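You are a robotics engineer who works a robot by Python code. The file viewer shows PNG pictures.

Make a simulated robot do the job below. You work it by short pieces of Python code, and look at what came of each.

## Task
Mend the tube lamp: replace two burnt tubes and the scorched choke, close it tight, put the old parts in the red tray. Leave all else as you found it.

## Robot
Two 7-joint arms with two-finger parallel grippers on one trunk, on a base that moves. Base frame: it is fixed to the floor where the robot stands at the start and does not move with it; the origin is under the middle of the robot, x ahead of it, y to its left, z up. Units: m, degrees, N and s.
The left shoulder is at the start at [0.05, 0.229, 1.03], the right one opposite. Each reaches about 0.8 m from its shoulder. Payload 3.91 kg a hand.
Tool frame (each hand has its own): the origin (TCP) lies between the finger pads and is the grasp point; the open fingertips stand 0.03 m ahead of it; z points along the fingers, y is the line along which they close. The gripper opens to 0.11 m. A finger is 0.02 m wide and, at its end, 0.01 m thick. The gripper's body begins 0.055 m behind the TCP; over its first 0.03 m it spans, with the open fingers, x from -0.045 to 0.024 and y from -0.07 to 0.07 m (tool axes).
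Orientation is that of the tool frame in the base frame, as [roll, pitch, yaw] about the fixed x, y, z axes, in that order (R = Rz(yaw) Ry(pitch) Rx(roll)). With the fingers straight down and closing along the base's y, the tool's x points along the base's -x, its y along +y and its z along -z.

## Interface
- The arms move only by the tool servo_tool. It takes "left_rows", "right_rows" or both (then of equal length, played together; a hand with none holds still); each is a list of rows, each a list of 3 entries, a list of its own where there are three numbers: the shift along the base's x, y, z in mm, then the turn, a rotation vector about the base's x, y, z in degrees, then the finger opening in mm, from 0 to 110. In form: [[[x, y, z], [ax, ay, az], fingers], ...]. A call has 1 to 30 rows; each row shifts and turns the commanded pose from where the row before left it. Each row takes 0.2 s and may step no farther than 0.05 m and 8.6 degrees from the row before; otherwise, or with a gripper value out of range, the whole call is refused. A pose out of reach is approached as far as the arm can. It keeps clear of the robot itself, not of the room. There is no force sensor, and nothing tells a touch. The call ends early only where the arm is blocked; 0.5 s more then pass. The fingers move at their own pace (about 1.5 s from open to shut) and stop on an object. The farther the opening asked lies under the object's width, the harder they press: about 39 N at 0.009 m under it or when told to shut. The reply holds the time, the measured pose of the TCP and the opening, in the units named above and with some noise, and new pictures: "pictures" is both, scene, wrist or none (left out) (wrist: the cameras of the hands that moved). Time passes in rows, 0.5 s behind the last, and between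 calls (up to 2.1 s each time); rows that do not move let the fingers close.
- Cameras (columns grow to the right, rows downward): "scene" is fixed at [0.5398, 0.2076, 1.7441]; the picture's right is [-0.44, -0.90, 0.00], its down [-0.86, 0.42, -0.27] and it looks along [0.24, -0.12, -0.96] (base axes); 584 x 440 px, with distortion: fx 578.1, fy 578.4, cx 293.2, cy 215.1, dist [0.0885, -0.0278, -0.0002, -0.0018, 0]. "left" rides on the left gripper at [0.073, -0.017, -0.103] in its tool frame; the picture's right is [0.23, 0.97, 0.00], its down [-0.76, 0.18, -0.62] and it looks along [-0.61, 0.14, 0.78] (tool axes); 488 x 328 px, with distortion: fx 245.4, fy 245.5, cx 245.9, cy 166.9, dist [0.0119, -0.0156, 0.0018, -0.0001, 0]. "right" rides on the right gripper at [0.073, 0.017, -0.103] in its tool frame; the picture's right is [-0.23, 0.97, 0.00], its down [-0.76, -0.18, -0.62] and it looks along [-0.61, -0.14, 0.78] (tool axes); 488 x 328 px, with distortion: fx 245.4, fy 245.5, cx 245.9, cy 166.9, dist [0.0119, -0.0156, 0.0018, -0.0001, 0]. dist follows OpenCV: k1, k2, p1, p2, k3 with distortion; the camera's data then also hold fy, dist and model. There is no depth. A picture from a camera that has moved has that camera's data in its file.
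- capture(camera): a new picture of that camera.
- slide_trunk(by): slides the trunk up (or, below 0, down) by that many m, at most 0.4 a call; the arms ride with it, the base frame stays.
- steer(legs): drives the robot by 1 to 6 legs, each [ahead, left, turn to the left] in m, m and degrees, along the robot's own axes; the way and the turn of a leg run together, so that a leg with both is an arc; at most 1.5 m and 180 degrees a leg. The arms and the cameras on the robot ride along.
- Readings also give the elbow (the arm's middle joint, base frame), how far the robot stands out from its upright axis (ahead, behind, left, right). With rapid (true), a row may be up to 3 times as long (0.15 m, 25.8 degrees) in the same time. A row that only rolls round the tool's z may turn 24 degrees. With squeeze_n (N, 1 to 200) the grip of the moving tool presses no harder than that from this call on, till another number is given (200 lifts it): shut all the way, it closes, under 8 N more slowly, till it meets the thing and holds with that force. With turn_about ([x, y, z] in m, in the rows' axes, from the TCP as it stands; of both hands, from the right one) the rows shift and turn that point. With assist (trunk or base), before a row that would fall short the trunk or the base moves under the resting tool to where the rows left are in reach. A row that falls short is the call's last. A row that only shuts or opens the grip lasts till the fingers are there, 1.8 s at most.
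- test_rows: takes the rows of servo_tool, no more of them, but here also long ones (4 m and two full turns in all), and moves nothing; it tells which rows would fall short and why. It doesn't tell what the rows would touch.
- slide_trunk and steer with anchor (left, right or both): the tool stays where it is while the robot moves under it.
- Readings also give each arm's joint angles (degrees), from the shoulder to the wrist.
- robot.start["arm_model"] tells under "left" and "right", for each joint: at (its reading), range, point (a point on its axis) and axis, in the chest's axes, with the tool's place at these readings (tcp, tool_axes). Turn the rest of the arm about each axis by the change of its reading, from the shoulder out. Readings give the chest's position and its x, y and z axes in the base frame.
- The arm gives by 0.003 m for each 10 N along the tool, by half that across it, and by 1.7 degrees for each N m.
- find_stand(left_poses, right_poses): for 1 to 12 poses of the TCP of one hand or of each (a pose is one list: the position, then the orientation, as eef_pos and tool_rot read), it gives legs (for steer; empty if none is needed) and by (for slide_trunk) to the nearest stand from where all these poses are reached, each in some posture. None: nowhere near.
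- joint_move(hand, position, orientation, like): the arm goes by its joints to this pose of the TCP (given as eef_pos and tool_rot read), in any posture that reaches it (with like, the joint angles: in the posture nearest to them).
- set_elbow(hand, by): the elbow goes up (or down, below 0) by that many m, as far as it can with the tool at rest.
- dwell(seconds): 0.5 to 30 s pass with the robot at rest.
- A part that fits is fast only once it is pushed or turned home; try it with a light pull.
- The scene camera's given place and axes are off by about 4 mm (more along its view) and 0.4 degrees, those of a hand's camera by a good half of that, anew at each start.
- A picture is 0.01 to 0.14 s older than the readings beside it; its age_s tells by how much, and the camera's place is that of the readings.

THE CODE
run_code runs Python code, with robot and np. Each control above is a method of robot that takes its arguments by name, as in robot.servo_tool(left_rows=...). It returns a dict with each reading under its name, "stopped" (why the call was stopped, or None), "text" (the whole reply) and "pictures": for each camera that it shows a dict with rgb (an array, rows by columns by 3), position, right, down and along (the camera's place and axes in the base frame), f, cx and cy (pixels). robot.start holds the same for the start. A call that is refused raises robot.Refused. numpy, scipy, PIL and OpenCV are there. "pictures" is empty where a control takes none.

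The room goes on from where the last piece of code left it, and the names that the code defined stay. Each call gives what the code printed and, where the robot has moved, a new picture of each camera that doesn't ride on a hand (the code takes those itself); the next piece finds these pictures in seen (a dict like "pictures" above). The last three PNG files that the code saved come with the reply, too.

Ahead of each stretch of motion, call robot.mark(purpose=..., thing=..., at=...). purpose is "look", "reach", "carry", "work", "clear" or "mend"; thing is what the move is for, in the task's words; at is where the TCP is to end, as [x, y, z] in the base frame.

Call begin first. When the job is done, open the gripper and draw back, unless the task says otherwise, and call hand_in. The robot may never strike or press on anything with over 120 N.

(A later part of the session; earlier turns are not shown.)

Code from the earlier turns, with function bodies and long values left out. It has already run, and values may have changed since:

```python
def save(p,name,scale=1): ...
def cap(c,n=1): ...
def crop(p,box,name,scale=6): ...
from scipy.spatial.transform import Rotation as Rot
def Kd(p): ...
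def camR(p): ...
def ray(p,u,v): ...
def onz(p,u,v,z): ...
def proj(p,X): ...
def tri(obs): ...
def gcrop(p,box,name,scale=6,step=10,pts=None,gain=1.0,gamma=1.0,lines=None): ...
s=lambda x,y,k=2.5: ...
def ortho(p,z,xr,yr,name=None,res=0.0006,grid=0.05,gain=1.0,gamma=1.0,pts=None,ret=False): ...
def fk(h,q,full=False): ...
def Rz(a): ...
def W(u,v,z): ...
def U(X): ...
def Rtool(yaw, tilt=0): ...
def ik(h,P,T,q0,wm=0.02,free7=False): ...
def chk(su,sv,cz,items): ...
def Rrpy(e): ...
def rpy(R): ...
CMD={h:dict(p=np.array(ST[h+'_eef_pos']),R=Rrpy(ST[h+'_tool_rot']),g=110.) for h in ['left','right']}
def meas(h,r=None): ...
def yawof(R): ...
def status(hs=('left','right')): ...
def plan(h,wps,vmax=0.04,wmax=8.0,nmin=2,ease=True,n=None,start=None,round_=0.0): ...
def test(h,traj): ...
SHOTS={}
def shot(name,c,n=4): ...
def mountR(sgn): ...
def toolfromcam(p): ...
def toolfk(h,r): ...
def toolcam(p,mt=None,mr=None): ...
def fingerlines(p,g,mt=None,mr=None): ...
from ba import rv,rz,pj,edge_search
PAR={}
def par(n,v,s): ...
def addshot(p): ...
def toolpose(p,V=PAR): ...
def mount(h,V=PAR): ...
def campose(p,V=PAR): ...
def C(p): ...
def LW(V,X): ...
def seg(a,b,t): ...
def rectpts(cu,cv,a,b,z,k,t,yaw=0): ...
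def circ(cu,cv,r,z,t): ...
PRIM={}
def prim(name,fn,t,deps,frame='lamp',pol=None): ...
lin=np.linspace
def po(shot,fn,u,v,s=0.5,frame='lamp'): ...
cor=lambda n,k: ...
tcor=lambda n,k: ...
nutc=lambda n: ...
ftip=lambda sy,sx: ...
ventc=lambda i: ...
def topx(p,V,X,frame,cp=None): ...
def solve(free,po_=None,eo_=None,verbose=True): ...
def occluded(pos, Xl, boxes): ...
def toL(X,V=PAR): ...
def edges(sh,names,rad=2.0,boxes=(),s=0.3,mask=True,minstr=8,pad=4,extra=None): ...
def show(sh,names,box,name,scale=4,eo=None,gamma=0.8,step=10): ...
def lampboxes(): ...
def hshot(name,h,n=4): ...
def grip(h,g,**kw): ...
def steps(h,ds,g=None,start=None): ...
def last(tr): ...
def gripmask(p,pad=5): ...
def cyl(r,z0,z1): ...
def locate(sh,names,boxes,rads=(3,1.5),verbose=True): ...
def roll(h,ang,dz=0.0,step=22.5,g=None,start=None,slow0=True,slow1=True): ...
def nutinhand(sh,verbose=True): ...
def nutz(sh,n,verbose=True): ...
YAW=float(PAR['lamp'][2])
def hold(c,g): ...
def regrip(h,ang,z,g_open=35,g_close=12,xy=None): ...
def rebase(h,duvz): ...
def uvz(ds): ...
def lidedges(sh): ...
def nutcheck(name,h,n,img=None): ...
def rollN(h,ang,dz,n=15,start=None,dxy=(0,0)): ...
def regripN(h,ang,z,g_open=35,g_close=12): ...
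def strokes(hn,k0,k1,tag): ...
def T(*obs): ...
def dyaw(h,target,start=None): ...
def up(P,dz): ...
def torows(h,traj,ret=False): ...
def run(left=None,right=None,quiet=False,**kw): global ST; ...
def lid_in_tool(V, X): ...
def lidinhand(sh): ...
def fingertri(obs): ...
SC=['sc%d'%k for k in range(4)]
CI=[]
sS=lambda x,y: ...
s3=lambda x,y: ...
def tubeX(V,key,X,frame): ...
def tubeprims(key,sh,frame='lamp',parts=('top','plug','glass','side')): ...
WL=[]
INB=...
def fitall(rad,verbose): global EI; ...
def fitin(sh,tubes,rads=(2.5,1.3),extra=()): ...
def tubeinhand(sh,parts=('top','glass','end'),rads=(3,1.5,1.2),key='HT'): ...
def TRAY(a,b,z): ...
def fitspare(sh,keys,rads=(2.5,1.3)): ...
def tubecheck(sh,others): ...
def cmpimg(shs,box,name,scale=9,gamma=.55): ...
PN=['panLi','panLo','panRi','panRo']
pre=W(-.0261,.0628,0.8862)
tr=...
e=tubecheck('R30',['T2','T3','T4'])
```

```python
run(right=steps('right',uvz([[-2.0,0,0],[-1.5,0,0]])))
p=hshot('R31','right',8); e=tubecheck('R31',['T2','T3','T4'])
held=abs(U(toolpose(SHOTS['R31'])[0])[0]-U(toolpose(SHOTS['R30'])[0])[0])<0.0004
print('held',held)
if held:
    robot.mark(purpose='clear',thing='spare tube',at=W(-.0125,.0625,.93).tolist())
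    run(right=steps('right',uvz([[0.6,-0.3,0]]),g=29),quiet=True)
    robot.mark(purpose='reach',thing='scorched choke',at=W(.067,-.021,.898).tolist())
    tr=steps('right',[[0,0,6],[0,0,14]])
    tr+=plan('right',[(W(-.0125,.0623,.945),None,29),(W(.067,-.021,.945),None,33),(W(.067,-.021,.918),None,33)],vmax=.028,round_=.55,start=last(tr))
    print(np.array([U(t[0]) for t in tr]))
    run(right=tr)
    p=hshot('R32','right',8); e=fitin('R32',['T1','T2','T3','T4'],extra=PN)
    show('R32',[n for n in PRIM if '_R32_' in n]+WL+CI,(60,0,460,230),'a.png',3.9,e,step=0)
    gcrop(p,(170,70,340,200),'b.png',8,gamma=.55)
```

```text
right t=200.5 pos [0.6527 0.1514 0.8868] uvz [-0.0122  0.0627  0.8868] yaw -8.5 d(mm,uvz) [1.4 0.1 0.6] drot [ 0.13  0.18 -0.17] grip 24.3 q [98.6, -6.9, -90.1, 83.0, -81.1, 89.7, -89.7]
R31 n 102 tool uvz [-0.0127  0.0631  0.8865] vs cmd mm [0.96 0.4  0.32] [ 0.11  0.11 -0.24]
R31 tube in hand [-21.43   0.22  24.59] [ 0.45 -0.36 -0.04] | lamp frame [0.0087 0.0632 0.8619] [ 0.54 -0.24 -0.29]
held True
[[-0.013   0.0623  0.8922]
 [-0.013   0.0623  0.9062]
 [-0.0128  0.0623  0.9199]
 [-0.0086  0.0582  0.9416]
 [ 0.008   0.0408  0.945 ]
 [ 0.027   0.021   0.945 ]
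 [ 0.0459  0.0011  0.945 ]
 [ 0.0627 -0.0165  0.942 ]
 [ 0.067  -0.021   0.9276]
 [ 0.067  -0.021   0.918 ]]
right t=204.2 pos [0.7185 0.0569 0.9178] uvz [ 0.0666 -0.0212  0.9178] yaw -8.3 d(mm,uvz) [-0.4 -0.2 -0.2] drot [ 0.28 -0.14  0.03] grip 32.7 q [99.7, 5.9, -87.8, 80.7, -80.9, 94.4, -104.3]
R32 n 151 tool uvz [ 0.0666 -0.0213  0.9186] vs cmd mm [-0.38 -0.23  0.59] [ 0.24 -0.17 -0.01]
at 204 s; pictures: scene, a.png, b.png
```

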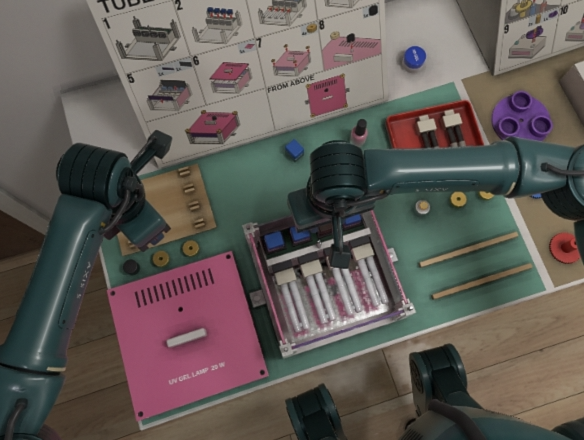

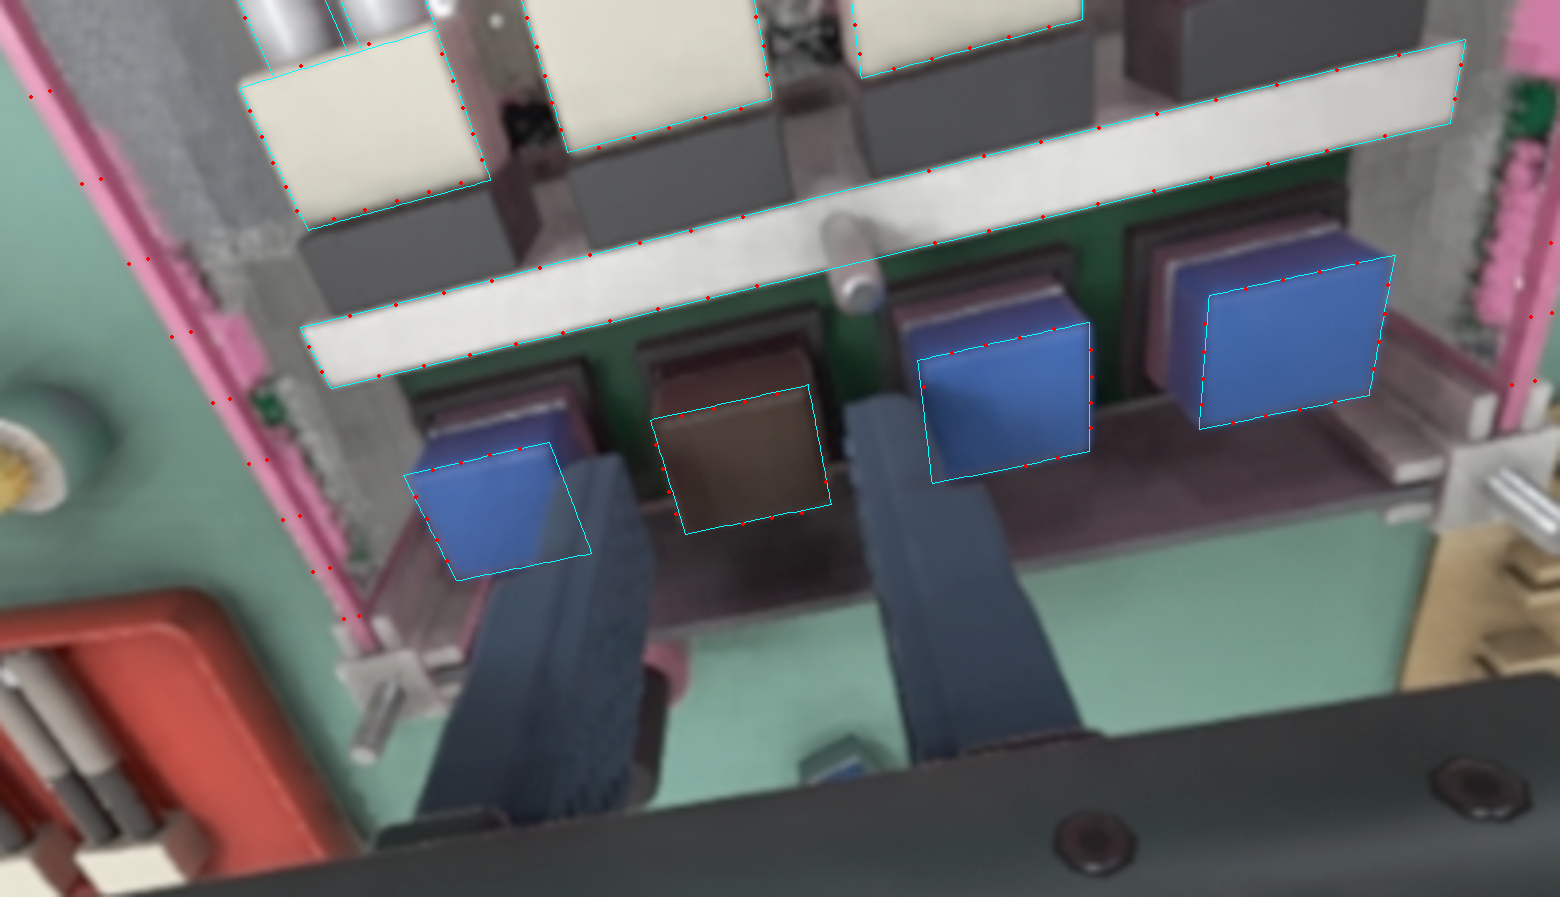

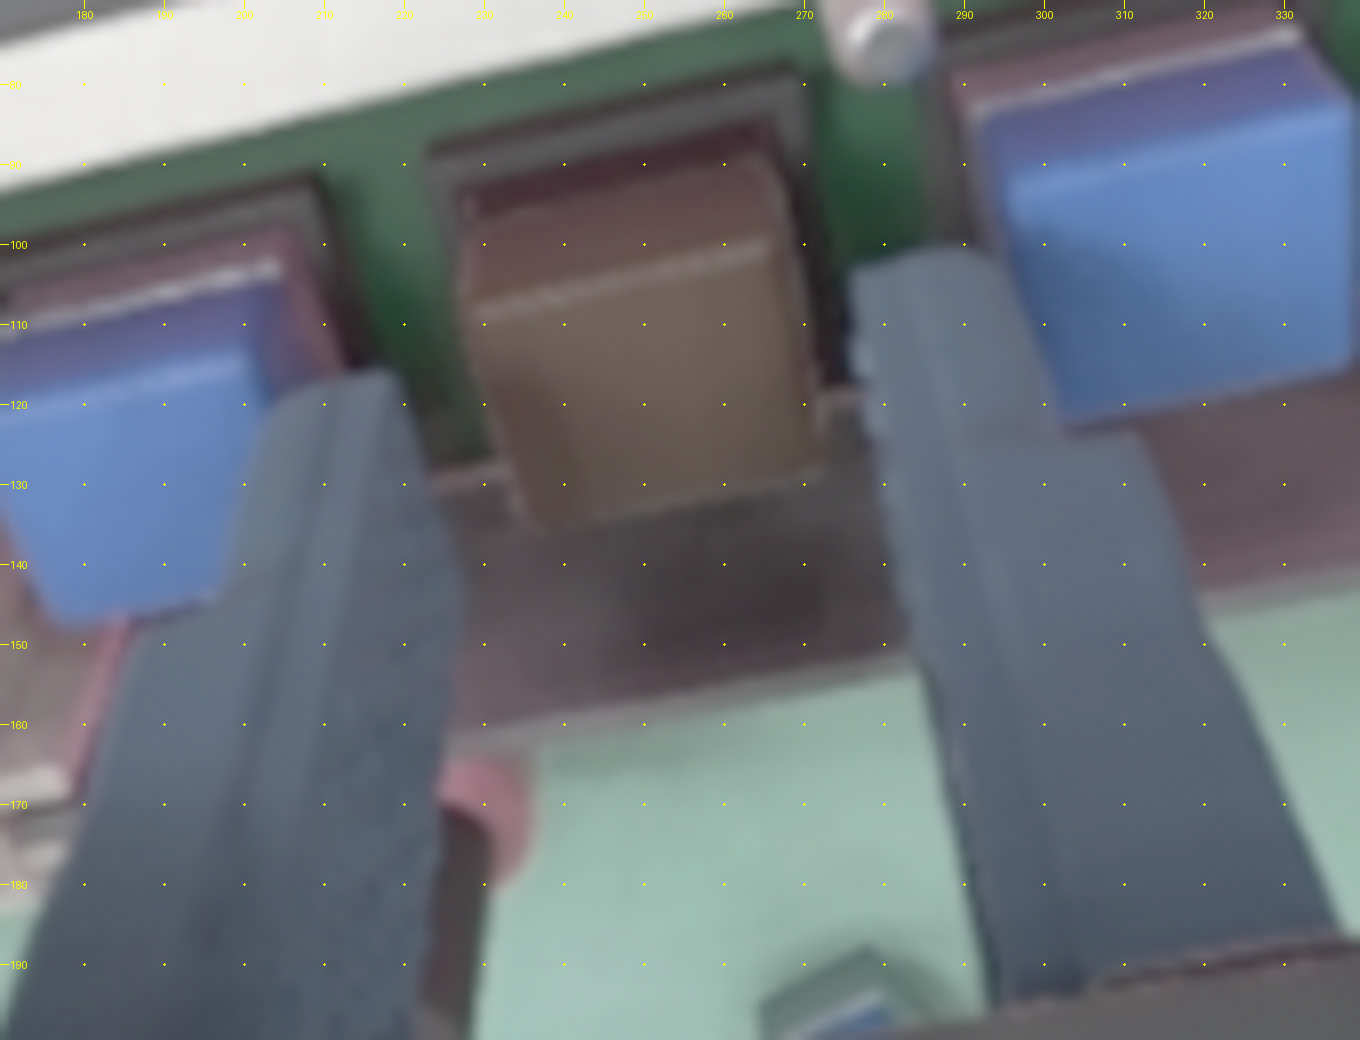

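```python
run(right=steps('right',uvz([[0.3,0.2,-7],[0,0,-8],[0,0,-4],[0,0,-1.2]])),quiet=True)
robot.mark(purpose='work',thing='scorched choke',at=W(.067,-.021,.93).tolist())
run(right=hold(CMD['right'],0),squeeze_n=200)
p=hshot('R33','right',8); e=fitin('R33',['T2','T3','T4'],extra=PN)
run(right=steps('right',[[0,0,z] for z in (2,3,4,6,10,12,8)]))
p=hshot('R34','right',8); p['held']=np.array([[x,y,z] for x in (-.012,.012) for y in (-.014,.014) for z in (.018,.048)]); e=fitin('R34',['T1','T2','T3','T4'],extra=PN)
gcrop(SHOTS['R33'],(170,70,340,200),'a.png',7,gamma=.55)
gcrop(p,(170,50,340,180),'b.png',8,gamma=.55)
```

```text
right t=205.9 pos [0.7182 0.0581 0.8982] uvz [ 0.0661 -0.0201  0.8982] yaw -8.3 d(mm,uvz) [-1.2  0.7  0.4] drot [ 0.18 -0.13  0.03] grip 25.1 q [97.9, 6.1, -89.1, 81.5, -82.4, 92.7, -103.9]
R33 n 144 tool uvz [ 0.0665 -0.0214  0.8985] vs cmd mm [-0.78 -0.6   0.7 ] [ 0.23 -0.11 -0.03]
right t=207.7 pos [0.7192 0.0577 0.9443] uvz [ 0.0671 -0.0203  0.9443] yaw -8.3 d(mm,uvz) [-0.1  0.5  1.5] drot [ 0.18 -0.13  0.03] grip 25.1 q [103.5, 5.3, -87.6, 78.8, -77.4, 95.9, -105.3]
R34 n 143 tool uvz [ 0.0668 -0.021   0.9433] vs cmd mm [-0.51 -0.16  0.55] [ 0.23 -0.09  0.02]
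at 208 s; pictures: scene, a.png, b.png
```

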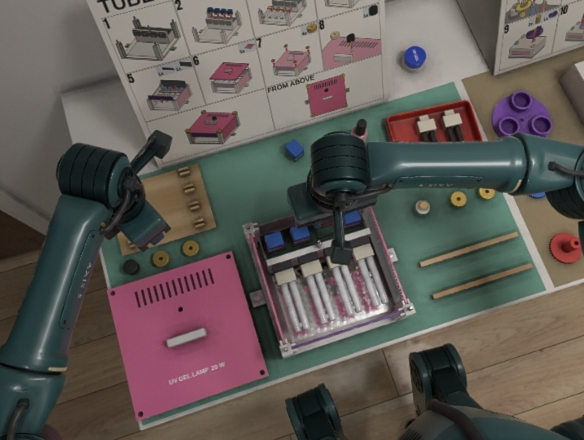

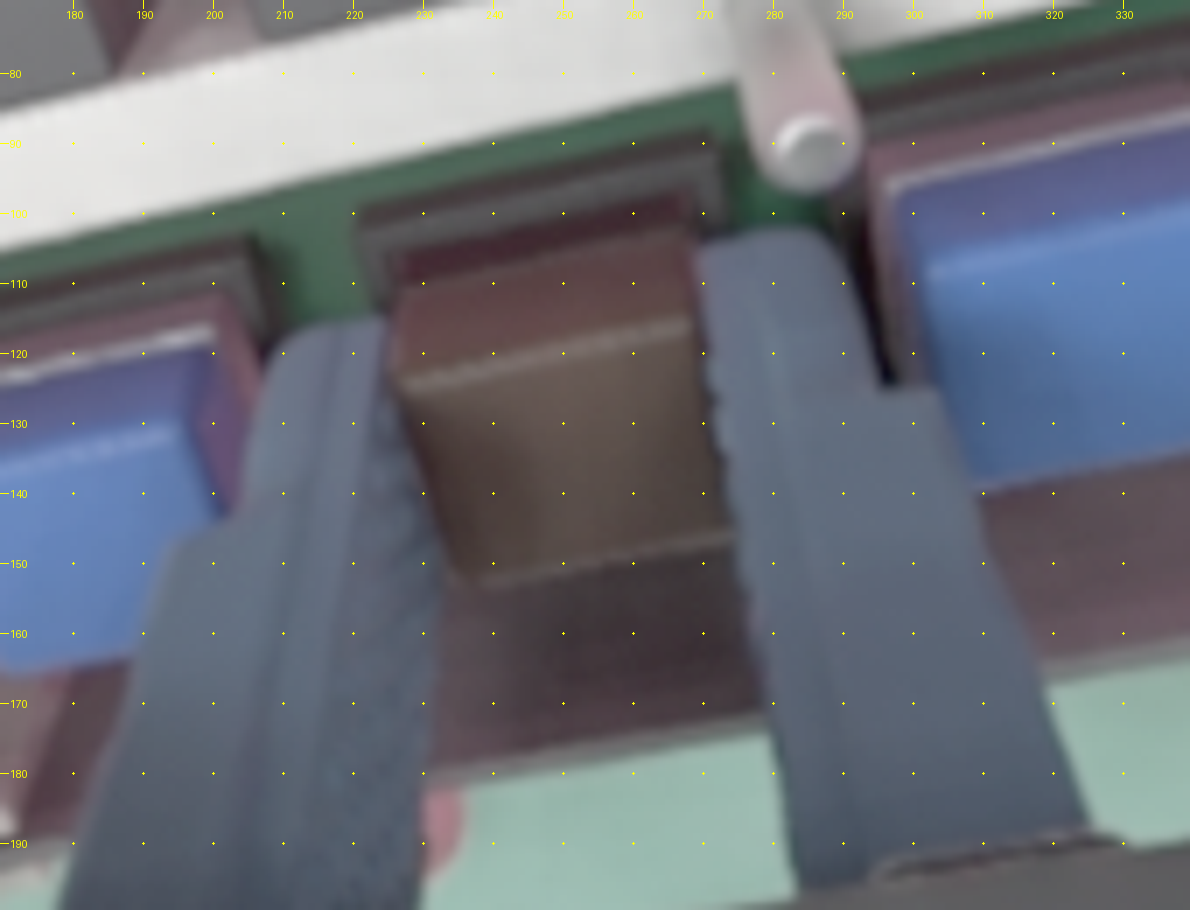

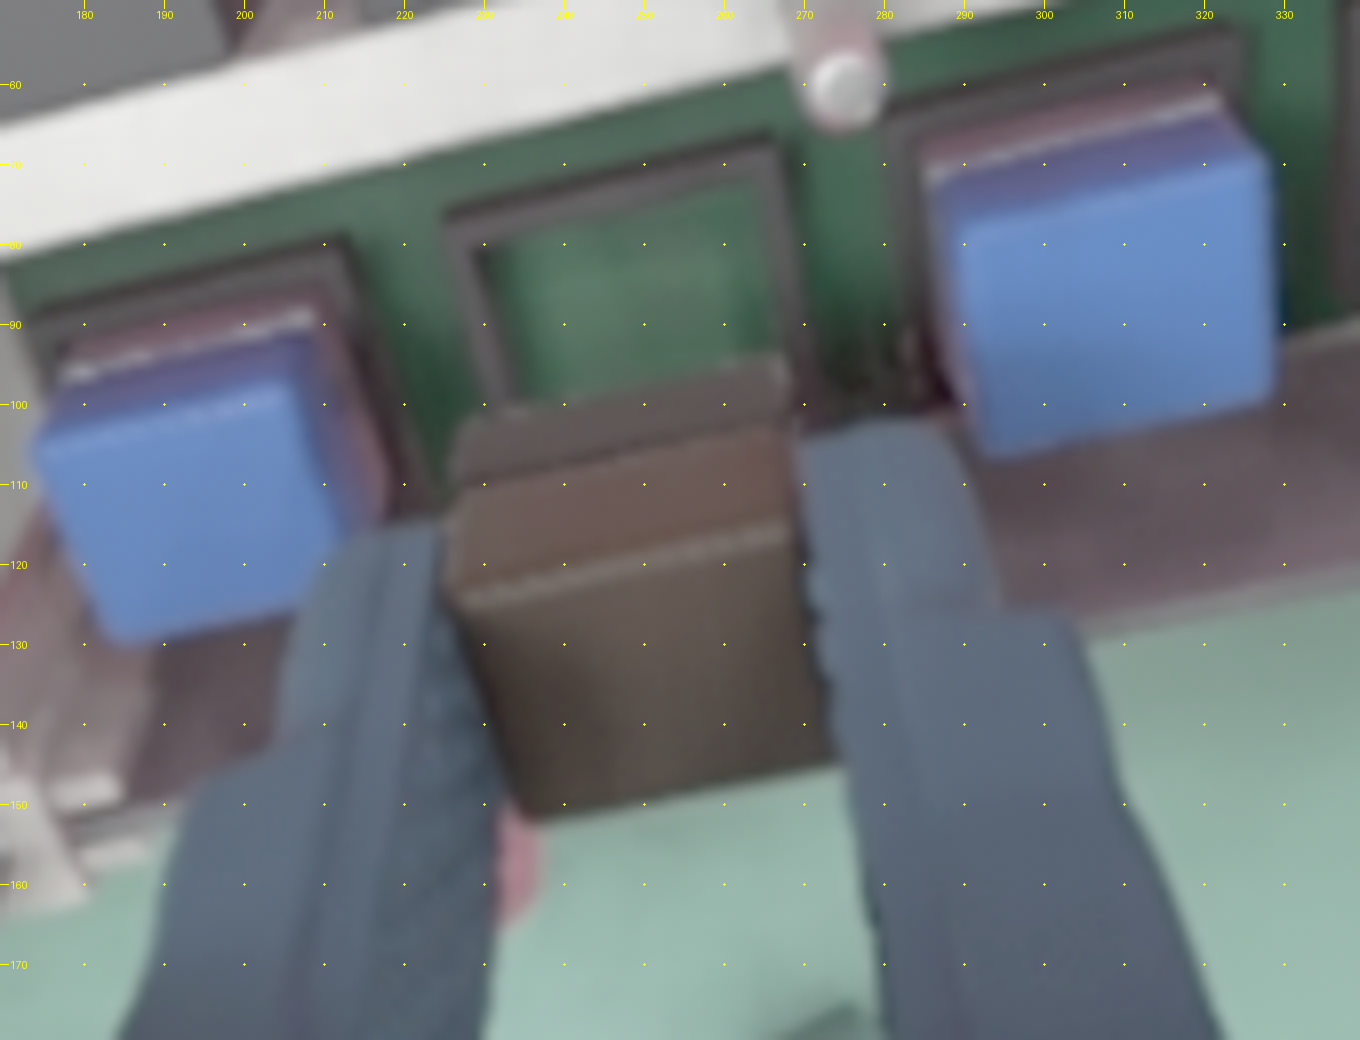

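```python
tgt=TRAY(-.015,.042,.8498)
robot.mark(purpose='carry',thing='scorched choke',at=tgt.tolist())
trr=plan('right',[(W(.072,-.035,.966),None,None),(W(0.125,-0.16,0.962),-5.6,None),(up(tgt,.055),None,None),(up(tgt,.012),None,None)],vmax=.03,round_=.6)
trr+=steps('right',[[0,0,z] for z in (-6.5,-3.5,-2)],start=last(trr))
SPARE=W(.2218,-.0206,.8462)
trl=hold(CMD['left'],38)*2+plan('left',[(W(.2218,-.0206,.935),Rtool(YAW+115.4),38),(up(SPARE,.028),None,38)],vmax=.033,round_=.7)
print(len(trl),len(trr)); test('left',trl)
for a,b in zip(trl,trr): print(U(a[0]),U(b[0]))
```

```text
14 15
every row is in reach
[0.13  0.235 0.96 ] [ 0.0696 -0.0278  0.9542]
[0.13  0.235 0.96 ] [ 0.0773 -0.0475  0.965 ]
[0.1353 0.2203 0.9586] [ 0.0878 -0.0723  0.9648]
[0.1459 0.1908 0.9557] [ 0.0984 -0.0974  0.964 ]
[0.1565 0.1613 0.9528] [ 0.1091 -0.1224  0.9632]
[0.1671 0.1318 0.9499] [ 0.1196 -0.1473  0.962 ]
[0.1777 0.1023 0.947 ] [ 0.129  -0.1688  0.9521]
[0.1883 0.0728 0.9441] [ 0.1372 -0.1868  0.9336]
[0.1988 0.0433 0.9413] [ 0.1451 -0.2043  0.9145]
[0.2094 0.0138 0.9384] [ 0.1493 -0.2135  0.8916]
[ 0.2186 -0.0116  0.9315] [ 0.1495 -0.214   0.8713]
[ 0.2218 -0.0206  0.9088] [ 0.1495 -0.214   0.8618]
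[ 0.2218 -0.0206  0.8852] [ 0.1495 -0.214   0.8553]
[ 0.2218 -0.0206  0.8742] [ 0.1495 -0.214   0.8518]
at 208 s; pictures: scene
```

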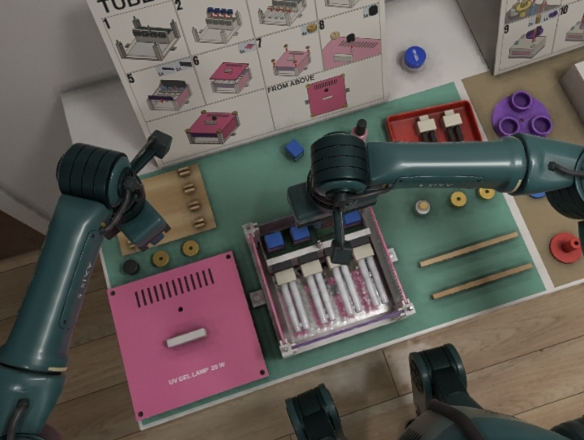

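```python
run(left=trl,right=trr)
p=hshot('R35','right',4); gcrop(p,(60,0,460,230),'a.png',3.5,step=0)
p=hshot('L27','left',8)
for rad in (3,1.5):
    e=edges('L27',SC+['mat2']+PN+WL+CI,rad=rad,pad=2,boxes=INB[2:3]); solve(['sL27'],[],e,verbose=False)
t,R=toolpose(p); print(U(t),Rz(-YAW)@(t-p['cmd']['p'])*1000,Rot.from_matrix(R@p['cmd']['R'].T).as_rotvec(degrees=True))
show('L27',SC+['mat2']+PN+WL+CI,(0,0,488,240),'b.png',3.2,e,step=0)
gcrop(p,(190,70,300,170),'c.png',8,gamma=.7)
```

```text
left t=210.9 pos [0.8721 0.0339 0.8743] uvz [ 0.2219 -0.0217  0.8743] yaw 106.8 d(mm,uvz) [ 0.1 -1.2  0.1] drot [-0.25  0.13 -0.27] grip 38.3 q [99.8, 0.3, -108.4, 40.1, -69.5, 85.9, -27.6]
right t=210.9 pos [ 0.772  -0.1465  0.8513] uvz [ 0.149  -0.2147  0.8513] yaw -13.9 d(mm,uvz) [-0.5 -0.7  1.5] drot [0.15 0.17 0.03] grip 25.1 q [92.6, 30.4, -92.1, 81.0, -87.5, 89.6, -123.7]
[ 0.2212 -0.0214  0.8741] [-0.6397 -0.8684 -0.074 ] [-0.1696 -0.1658 -0.3572]
at 211 s; pictures: scene, a.png, b.png, c.png
```

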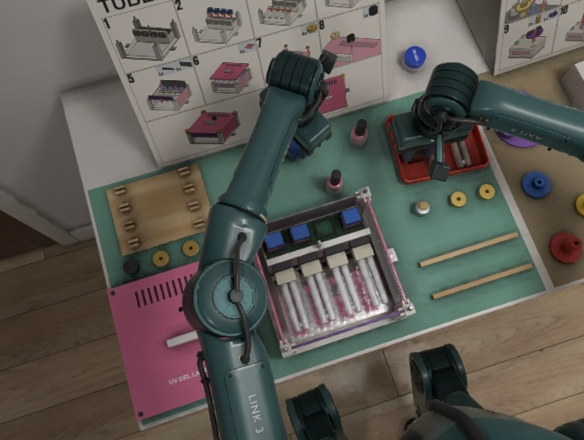

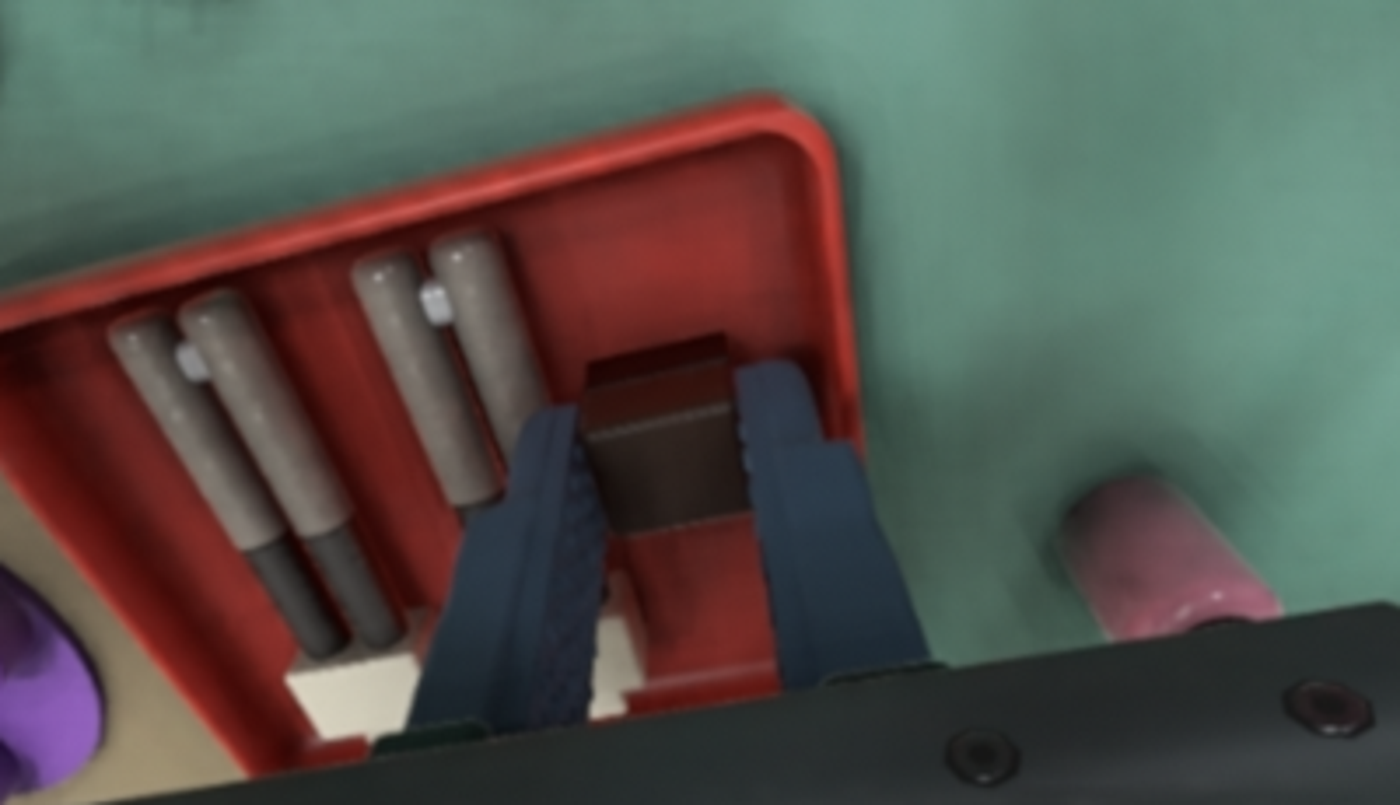

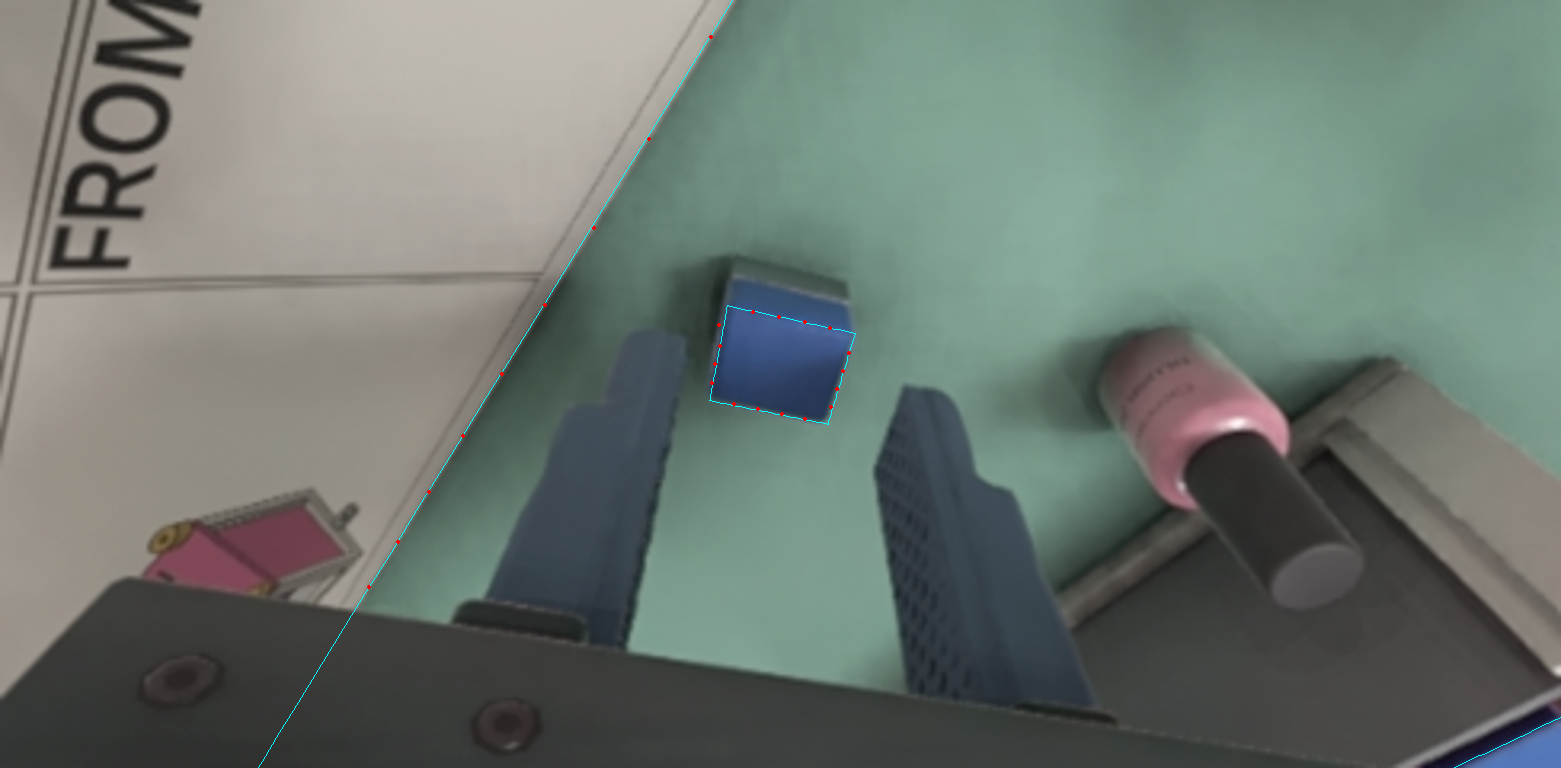

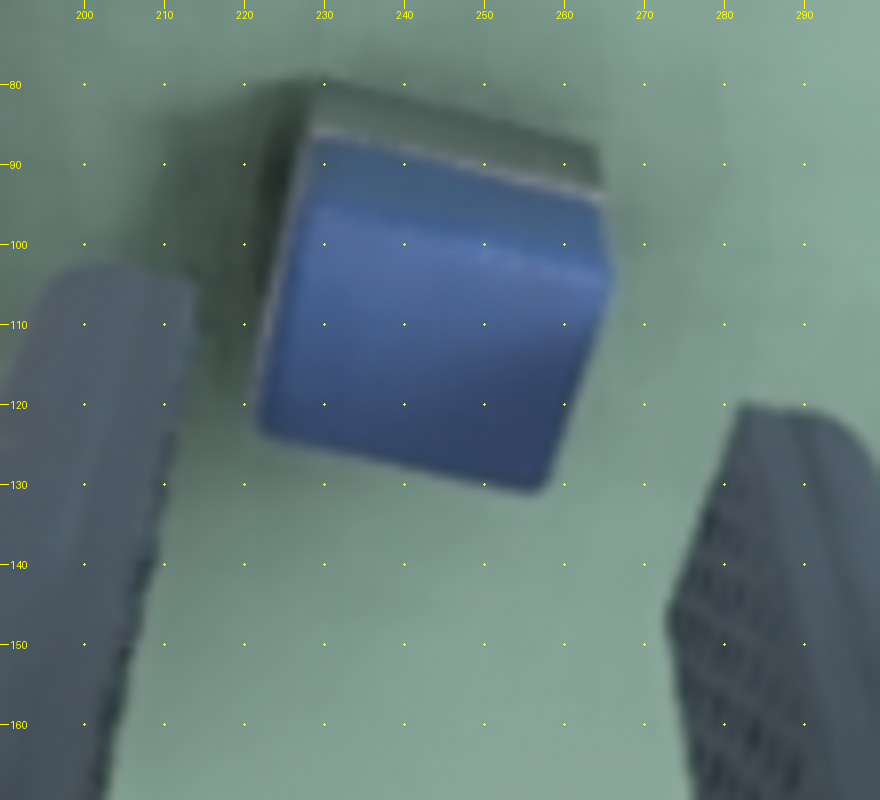

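```python
robot.mark(purpose='reach',thing='spare choke',at=SPARE.tolist())
rebase('left',[-0.4,-0.7,0])
trl=hold(CMD['left'],38)+plan('left',[(SPARE,0.3,36)],n=5)
run(right=hold(CMD['right'],31),quiet=True)
trr=plan('right',[(up(tgt,.05),None,33),(W(.0524,-.3059,.895),Rtool(YAW),38)],vmax=.035,round_=.6)
trl=plan('left',[(SPARE,0.3,34)],n=len(trr))
run(left=trl,right=trr)
p=hshot('L28','left',8)
run(left=hold(CMD['left'],0),squeeze_n=200)
p=hshot('L29','left',8)
# choke in hand: centre x,y, top z, yaw, tilt about tool y
par('HC',[0,0,.0193,0,0,0],[.002,.0005,.0006,.5,1,1.5])
CH=[]
def hcX(V,X): q=V['HC']; return np.asarray(X)@rv(q[3:]).T+q[:3]
for k in range(4): prim('hc%d'%k,lambda V,t,k=k:hcX(V,rectpts(0,0,V['cg'][0],V['cg'][1],0,k,t)),lin(.15,.85,7),['HC'],'tool')
prim('hcb',lambda V,t:hcX(V,rectpts(0,0,V['cg'][2],V['cg'][3],V['cg'][4],2,t)),lin(.15,.85,7),['HC'],'tool')
par('cg',[.0104,.0125,.011,.013,.0273],[.0003,.0003,.0005,.0005,.001])
CH=['hc0','hc1','hc2','hc3','hcb']
for rad in (3,1.5):
    e=edges('L28',CH,rad=rad,pad=1); solve(['HC','cg'],[],e,verbose=rad<2)
show('L28',CH,(190,80,300,170),'a.png',8,e,gamma=.7)
def chokeinhand(sh):
    for rad in (3,1.5):
        e=edges(sh,CH,rad=rad,pad=1); solve(['HC'],[],e,verbose=False)
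    print(sh,'choke in hand',np.round(PAR['HC'][:3]*1000,2),np.round(PAR['HC'][3:],2)); return e
e=chokeinhand('L29'); show('L29',CH,(190,80,300,170),'b.png',8,e,gamma=.7)
```

```text
left t=213.7 pos [0.8726 0.0352 0.847 ] uvz [ 0.2222 -0.0204  0.847 ] yaw 107.3 d(mm,uvz) [0.3 0.2 0.8] drot [-0.16  0.16 -0.07] grip 34.1 q [97.1, 0.4, -109.2, 40.3, -70.5, 83.3, -27.2]
right t=213.7 pos [ 0.6628 -0.2224  0.8949] uvz [ 0.0519 -0.3057  0.8949] yaw -8.5 d(mm,uvz) [-0.5  0.2 -0.1] drot [-0.08  0.11 -0.17] grip 37.3 q [97.5, 54.9, -89.5, 108.6, -83.7, 94.9, -125.5]
left t=214.5 pos [0.8727 0.0353 0.8472] uvz [ 0.2223 -0.0203  0.8472] yaw 107.3 d(mm,uvz) [0.4 0.3 1. ] drot [-0.16  0.16 -0.07] grip 25.1 q [97.1, 0.4, -109.2, 40.2, -70.5, 83.4, -27.2]
HC [ 0.0008  0.0001  0.0193 -0.098   0.0369  0.8805] +- [0.0003 0.0001 0.0006 0.4644 0.8083 0.3738]
cg [0.0104 0.0127 0.0108 0.013  0.027 ] +- [0.0001 0.0001 0.0004 0.0005 0.0008]
rms 0.49690670771278855
L29 choke in hand [ 0.85 -0.   19.44] [ 0.    0.17 -0.61]
at 215 s; pictures: scene, a.png, b.png
```

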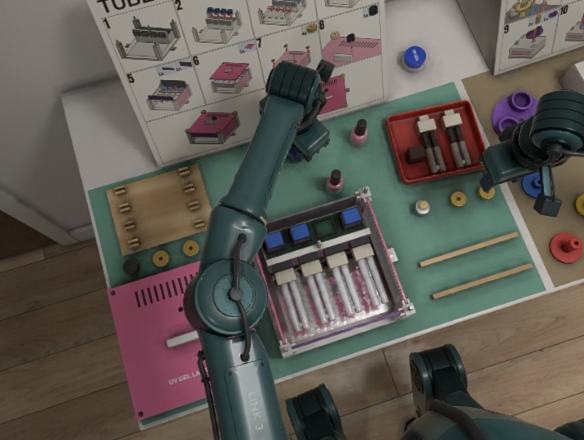

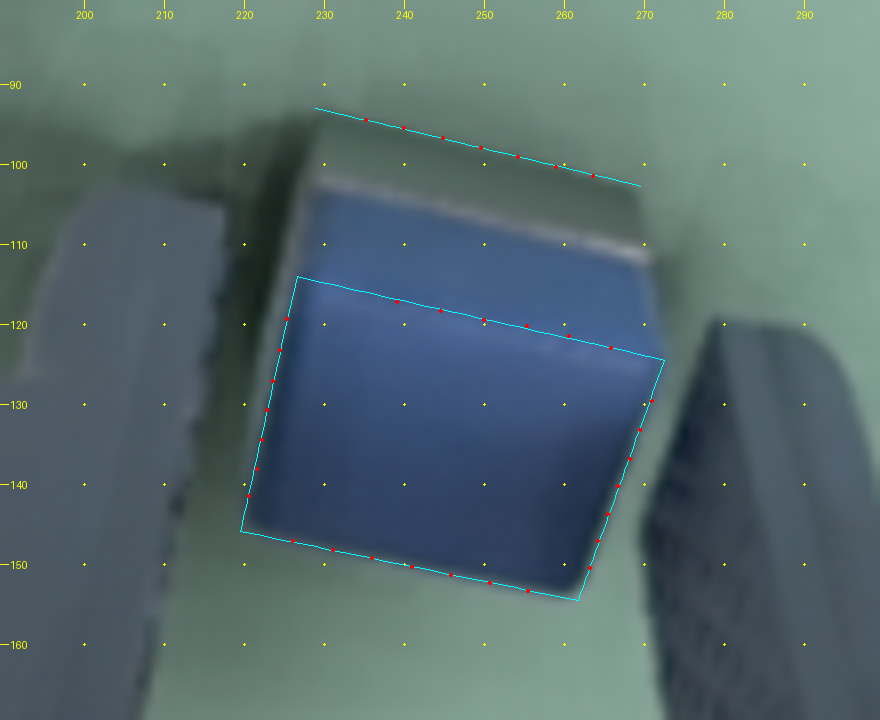

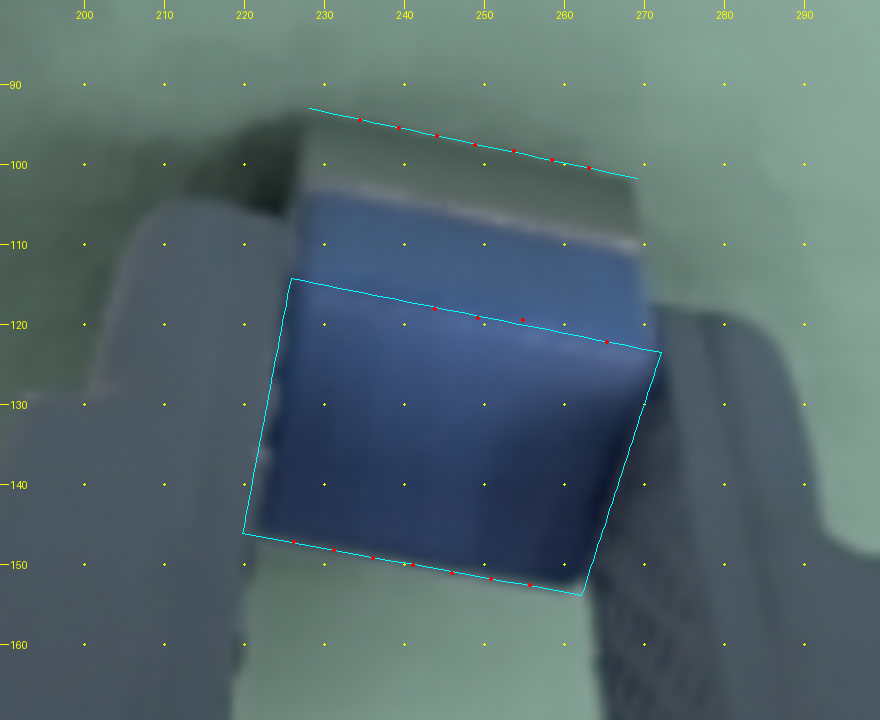

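```python
seat=W(.06625,-.021,.8985)
robot.mark(purpose='carry',thing='spare choke',at=seat.tolist())
dl=dyaw('left',YAW+179.6)
tr=steps('left',[[0,0,z] for z in (5,12)])
tr+=plan('left',[(W(.215,-.0206,.925),dl*.2,None),(W(.17,-.021,.958),dl*.3,None),(W(.06625,-.021,.958),dl*.5,None),(up(seat,.018),None,None)],start=last(tr),vmax=.03,wmax=7.5,round_=.6)
print(np.array([U(t[0]) for t in tr]))
run(left=tr)
p=hshot('L30','left',8); chokeinhand('L30')
par('fr',[.0671,-.021,.0113,.0133,.0138,.0158,.857],[.001,.001,.001,.001,.001,.001,.004])
FRM=[]
for k in range(4):
    prim('fri%d'%k,lambda V,t,k=k:rectpts(*V['fr'][:4],V['fr'][6],k,t),lin(.15,.85,7),['fr'])
    prim('fro%d'%k,lambda V,t,k=k:rectpts(*V['fr'][:2],*V['fr'][4:],k,t),lin(.15,.85,7),['fr']); FRM+=['fri%d'%k,'fro%d'%k]
HCH=np.array([[x,y,z] for x in (-.012,.013) for y in (-.014,.014) for z in (.018,.048)])
p['held']=HCH
e=fitin('L30',['T1','T2','T3','T4'],extra=PN)
t,R=toolpose(p); print('choke centre',toL(t+R@(PAR['HC'][:3]+[0,0,.027])),'yaw',yawof(R)-YAW)
show('L30',[n for n in PRIM if '_L30_' in n]+WL+CI,(60,0,460,230),'a.png',3.9,e,step=0)
show('L30',FRM+CH,(190,60,310,170),'b.png',9,gamma=.55)
show('R34',FRM,(200,50,300,130),'c.png',9,gamma=.55)
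```

```text
[[ 0.2218 -0.0206  0.8512]
 [ 0.2218 -0.0206  0.8632]
 [ 0.2202 -0.0206  0.8776]
 [ 0.217  -0.0206  0.9065]
 [ 0.2082 -0.0207  0.9288]
 [ 0.1918 -0.0208  0.942 ]
 [ 0.1743 -0.0209  0.9537]
 [ 0.1529 -0.021   0.958 ]
 [ 0.1293 -0.021   0.958 ]
 [ 0.1057 -0.021   0.958 ]
 [ 0.0821 -0.021   0.958 ]
 [ 0.0675 -0.021   0.9469]
 [ 0.0662 -0.021   0.9267]
 [ 0.0662 -0.021   0.9165]]
left t=217.7 pos [0.7188 0.0569 0.9181] uvz [ 0.0669 -0.0212  0.9181] yaw 171.2 d(mm,uvz) [ 0.6 -0.2  1.6] drot [-0.03 -0.2  -0.07] grip 25.1 q [119.6, 17.5, -114.0, 93.3, -62.0, 75.7, 65.4]
L30 choke in hand [ 1.88  0.   18.24] [ 0.02 -1.04 -0.1 ]
L30 n 136 tool uvz [ 0.0672 -0.0216  0.9176] vs cmd mm [ 0.96 -0.62  1.11] [-0.02 -0.09 -0.1 ]
choke centre [ 0.0691 -0.0216  0.8724] yaw 179.50008753490044
at 218 s; pictures: scene, a.png, b.png, c.png
```

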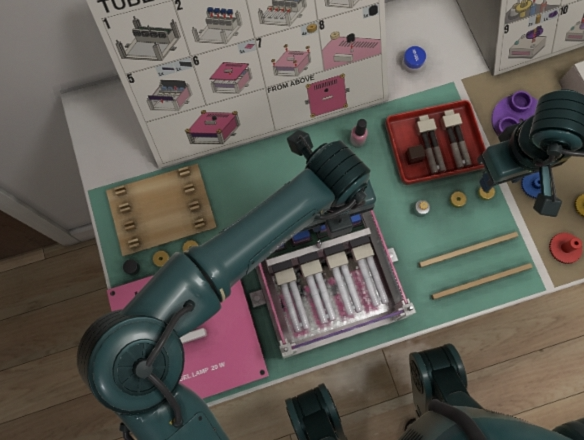

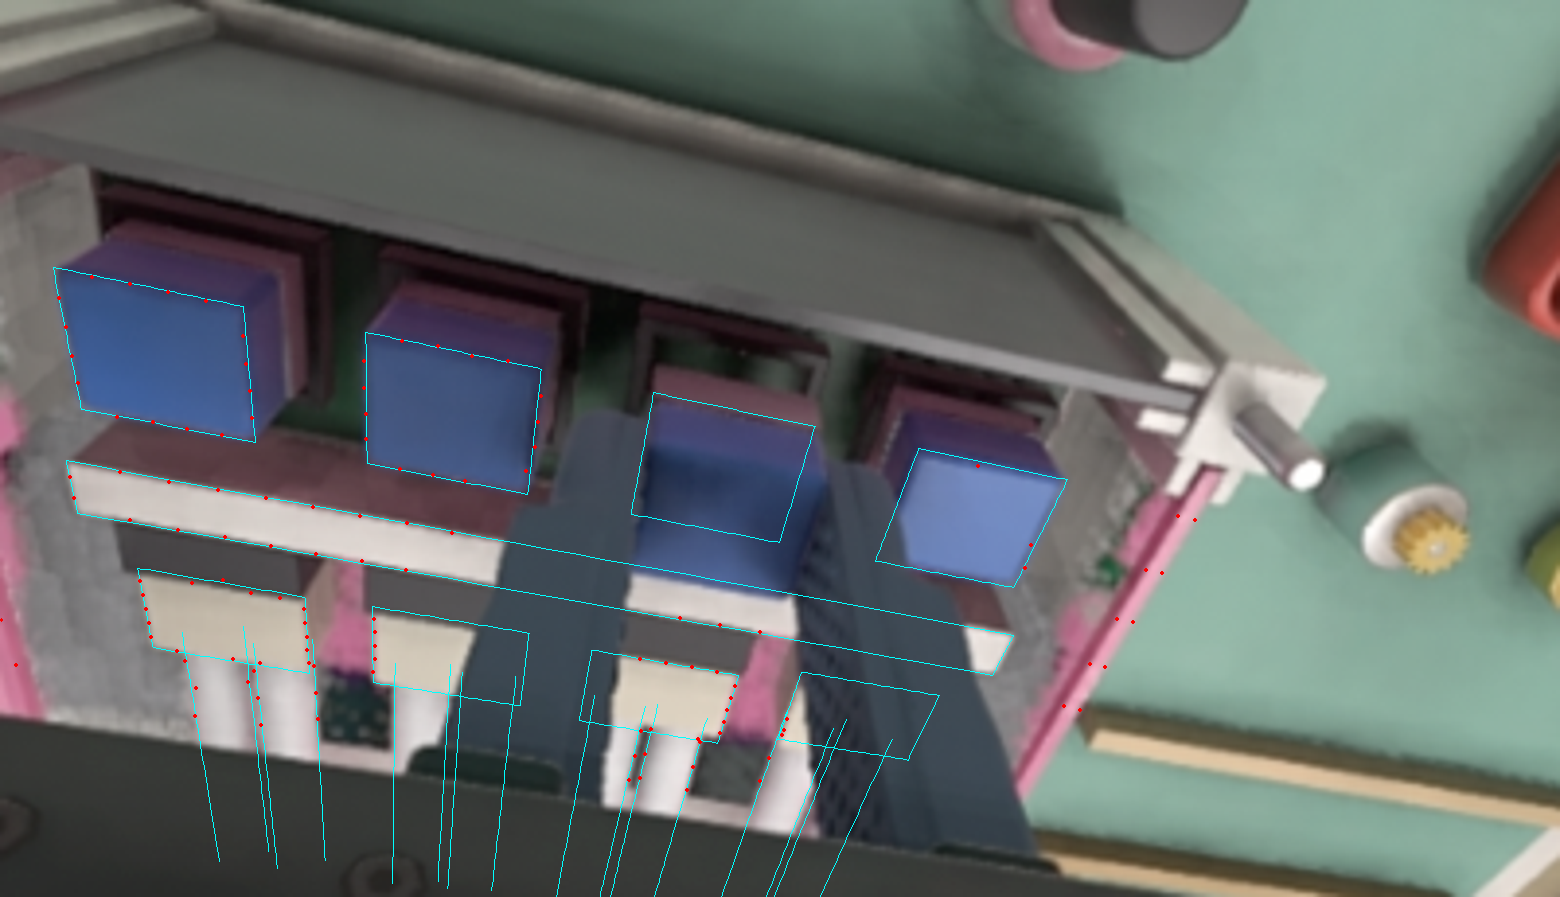

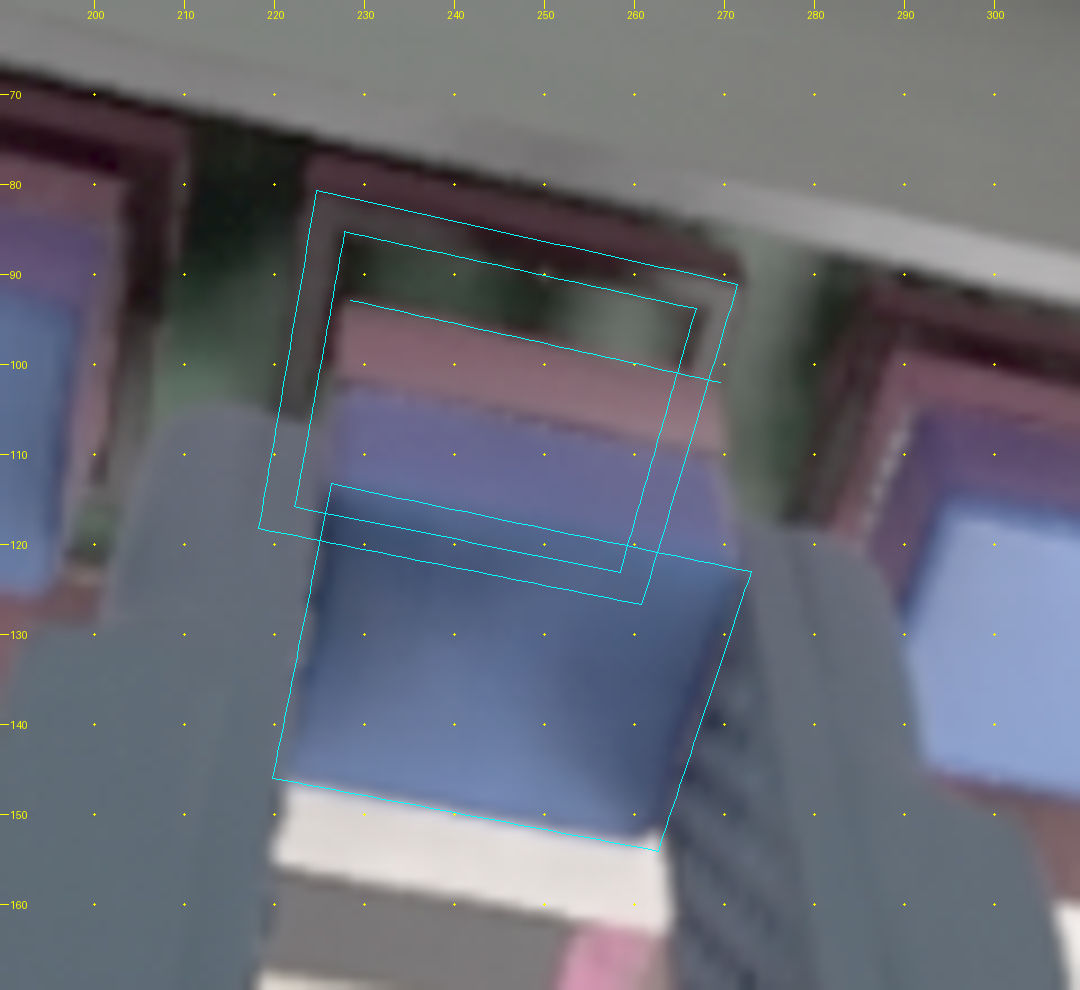

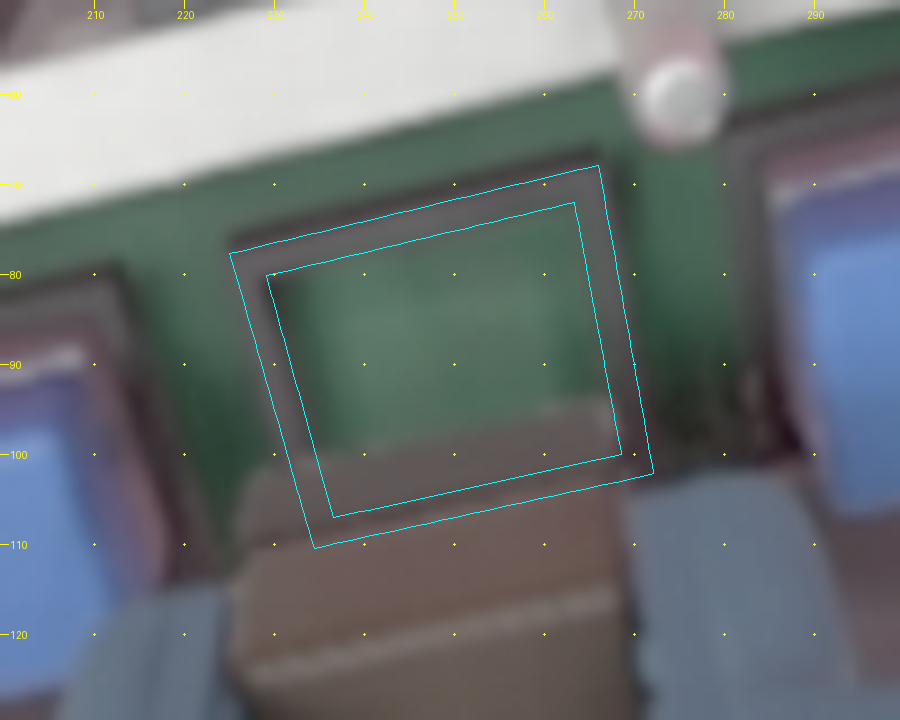

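```python
robot.mark(purpose='work',thing='spare choke',at=seat.tolist())
run(left=steps('left',uvz([[-0.8,0.6,-5],[0,0,-5],[0,0,-3],[0,0,-2],[0,0,-2],[0,0,-2],[0,0,-2],[0,0,-1.5]])))
p=hshot('L31','left',8); p['held']=HCH
e=fitin('L31',['T1','T2','T3','T4'],extra=PN)
show('L31',CI+WL,(100,50,380,190),'a.png',5.5,gamma=.6,step=0)
```

```text
left t=219.4 pos [0.7188 0.0568 0.8993] uvz [ 0.0669 -0.0213  0.8993] yaw 171.2 d(mm,uvz) [ 1.4 -0.9  5.3] drot [-0.13 -0.18 -0.07] grip 25.1 q [117.9, 17.6, -115.0, 94.2, -63.7, 73.6, 66.1]
L31 n 116 tool uvz [ 0.0665 -0.0212  0.899 ] vs cmd mm [ 1.05 -0.78  5.02] [-0.05 -0.15 -0.14]
at 219 s; pictures: scene, a.png
```

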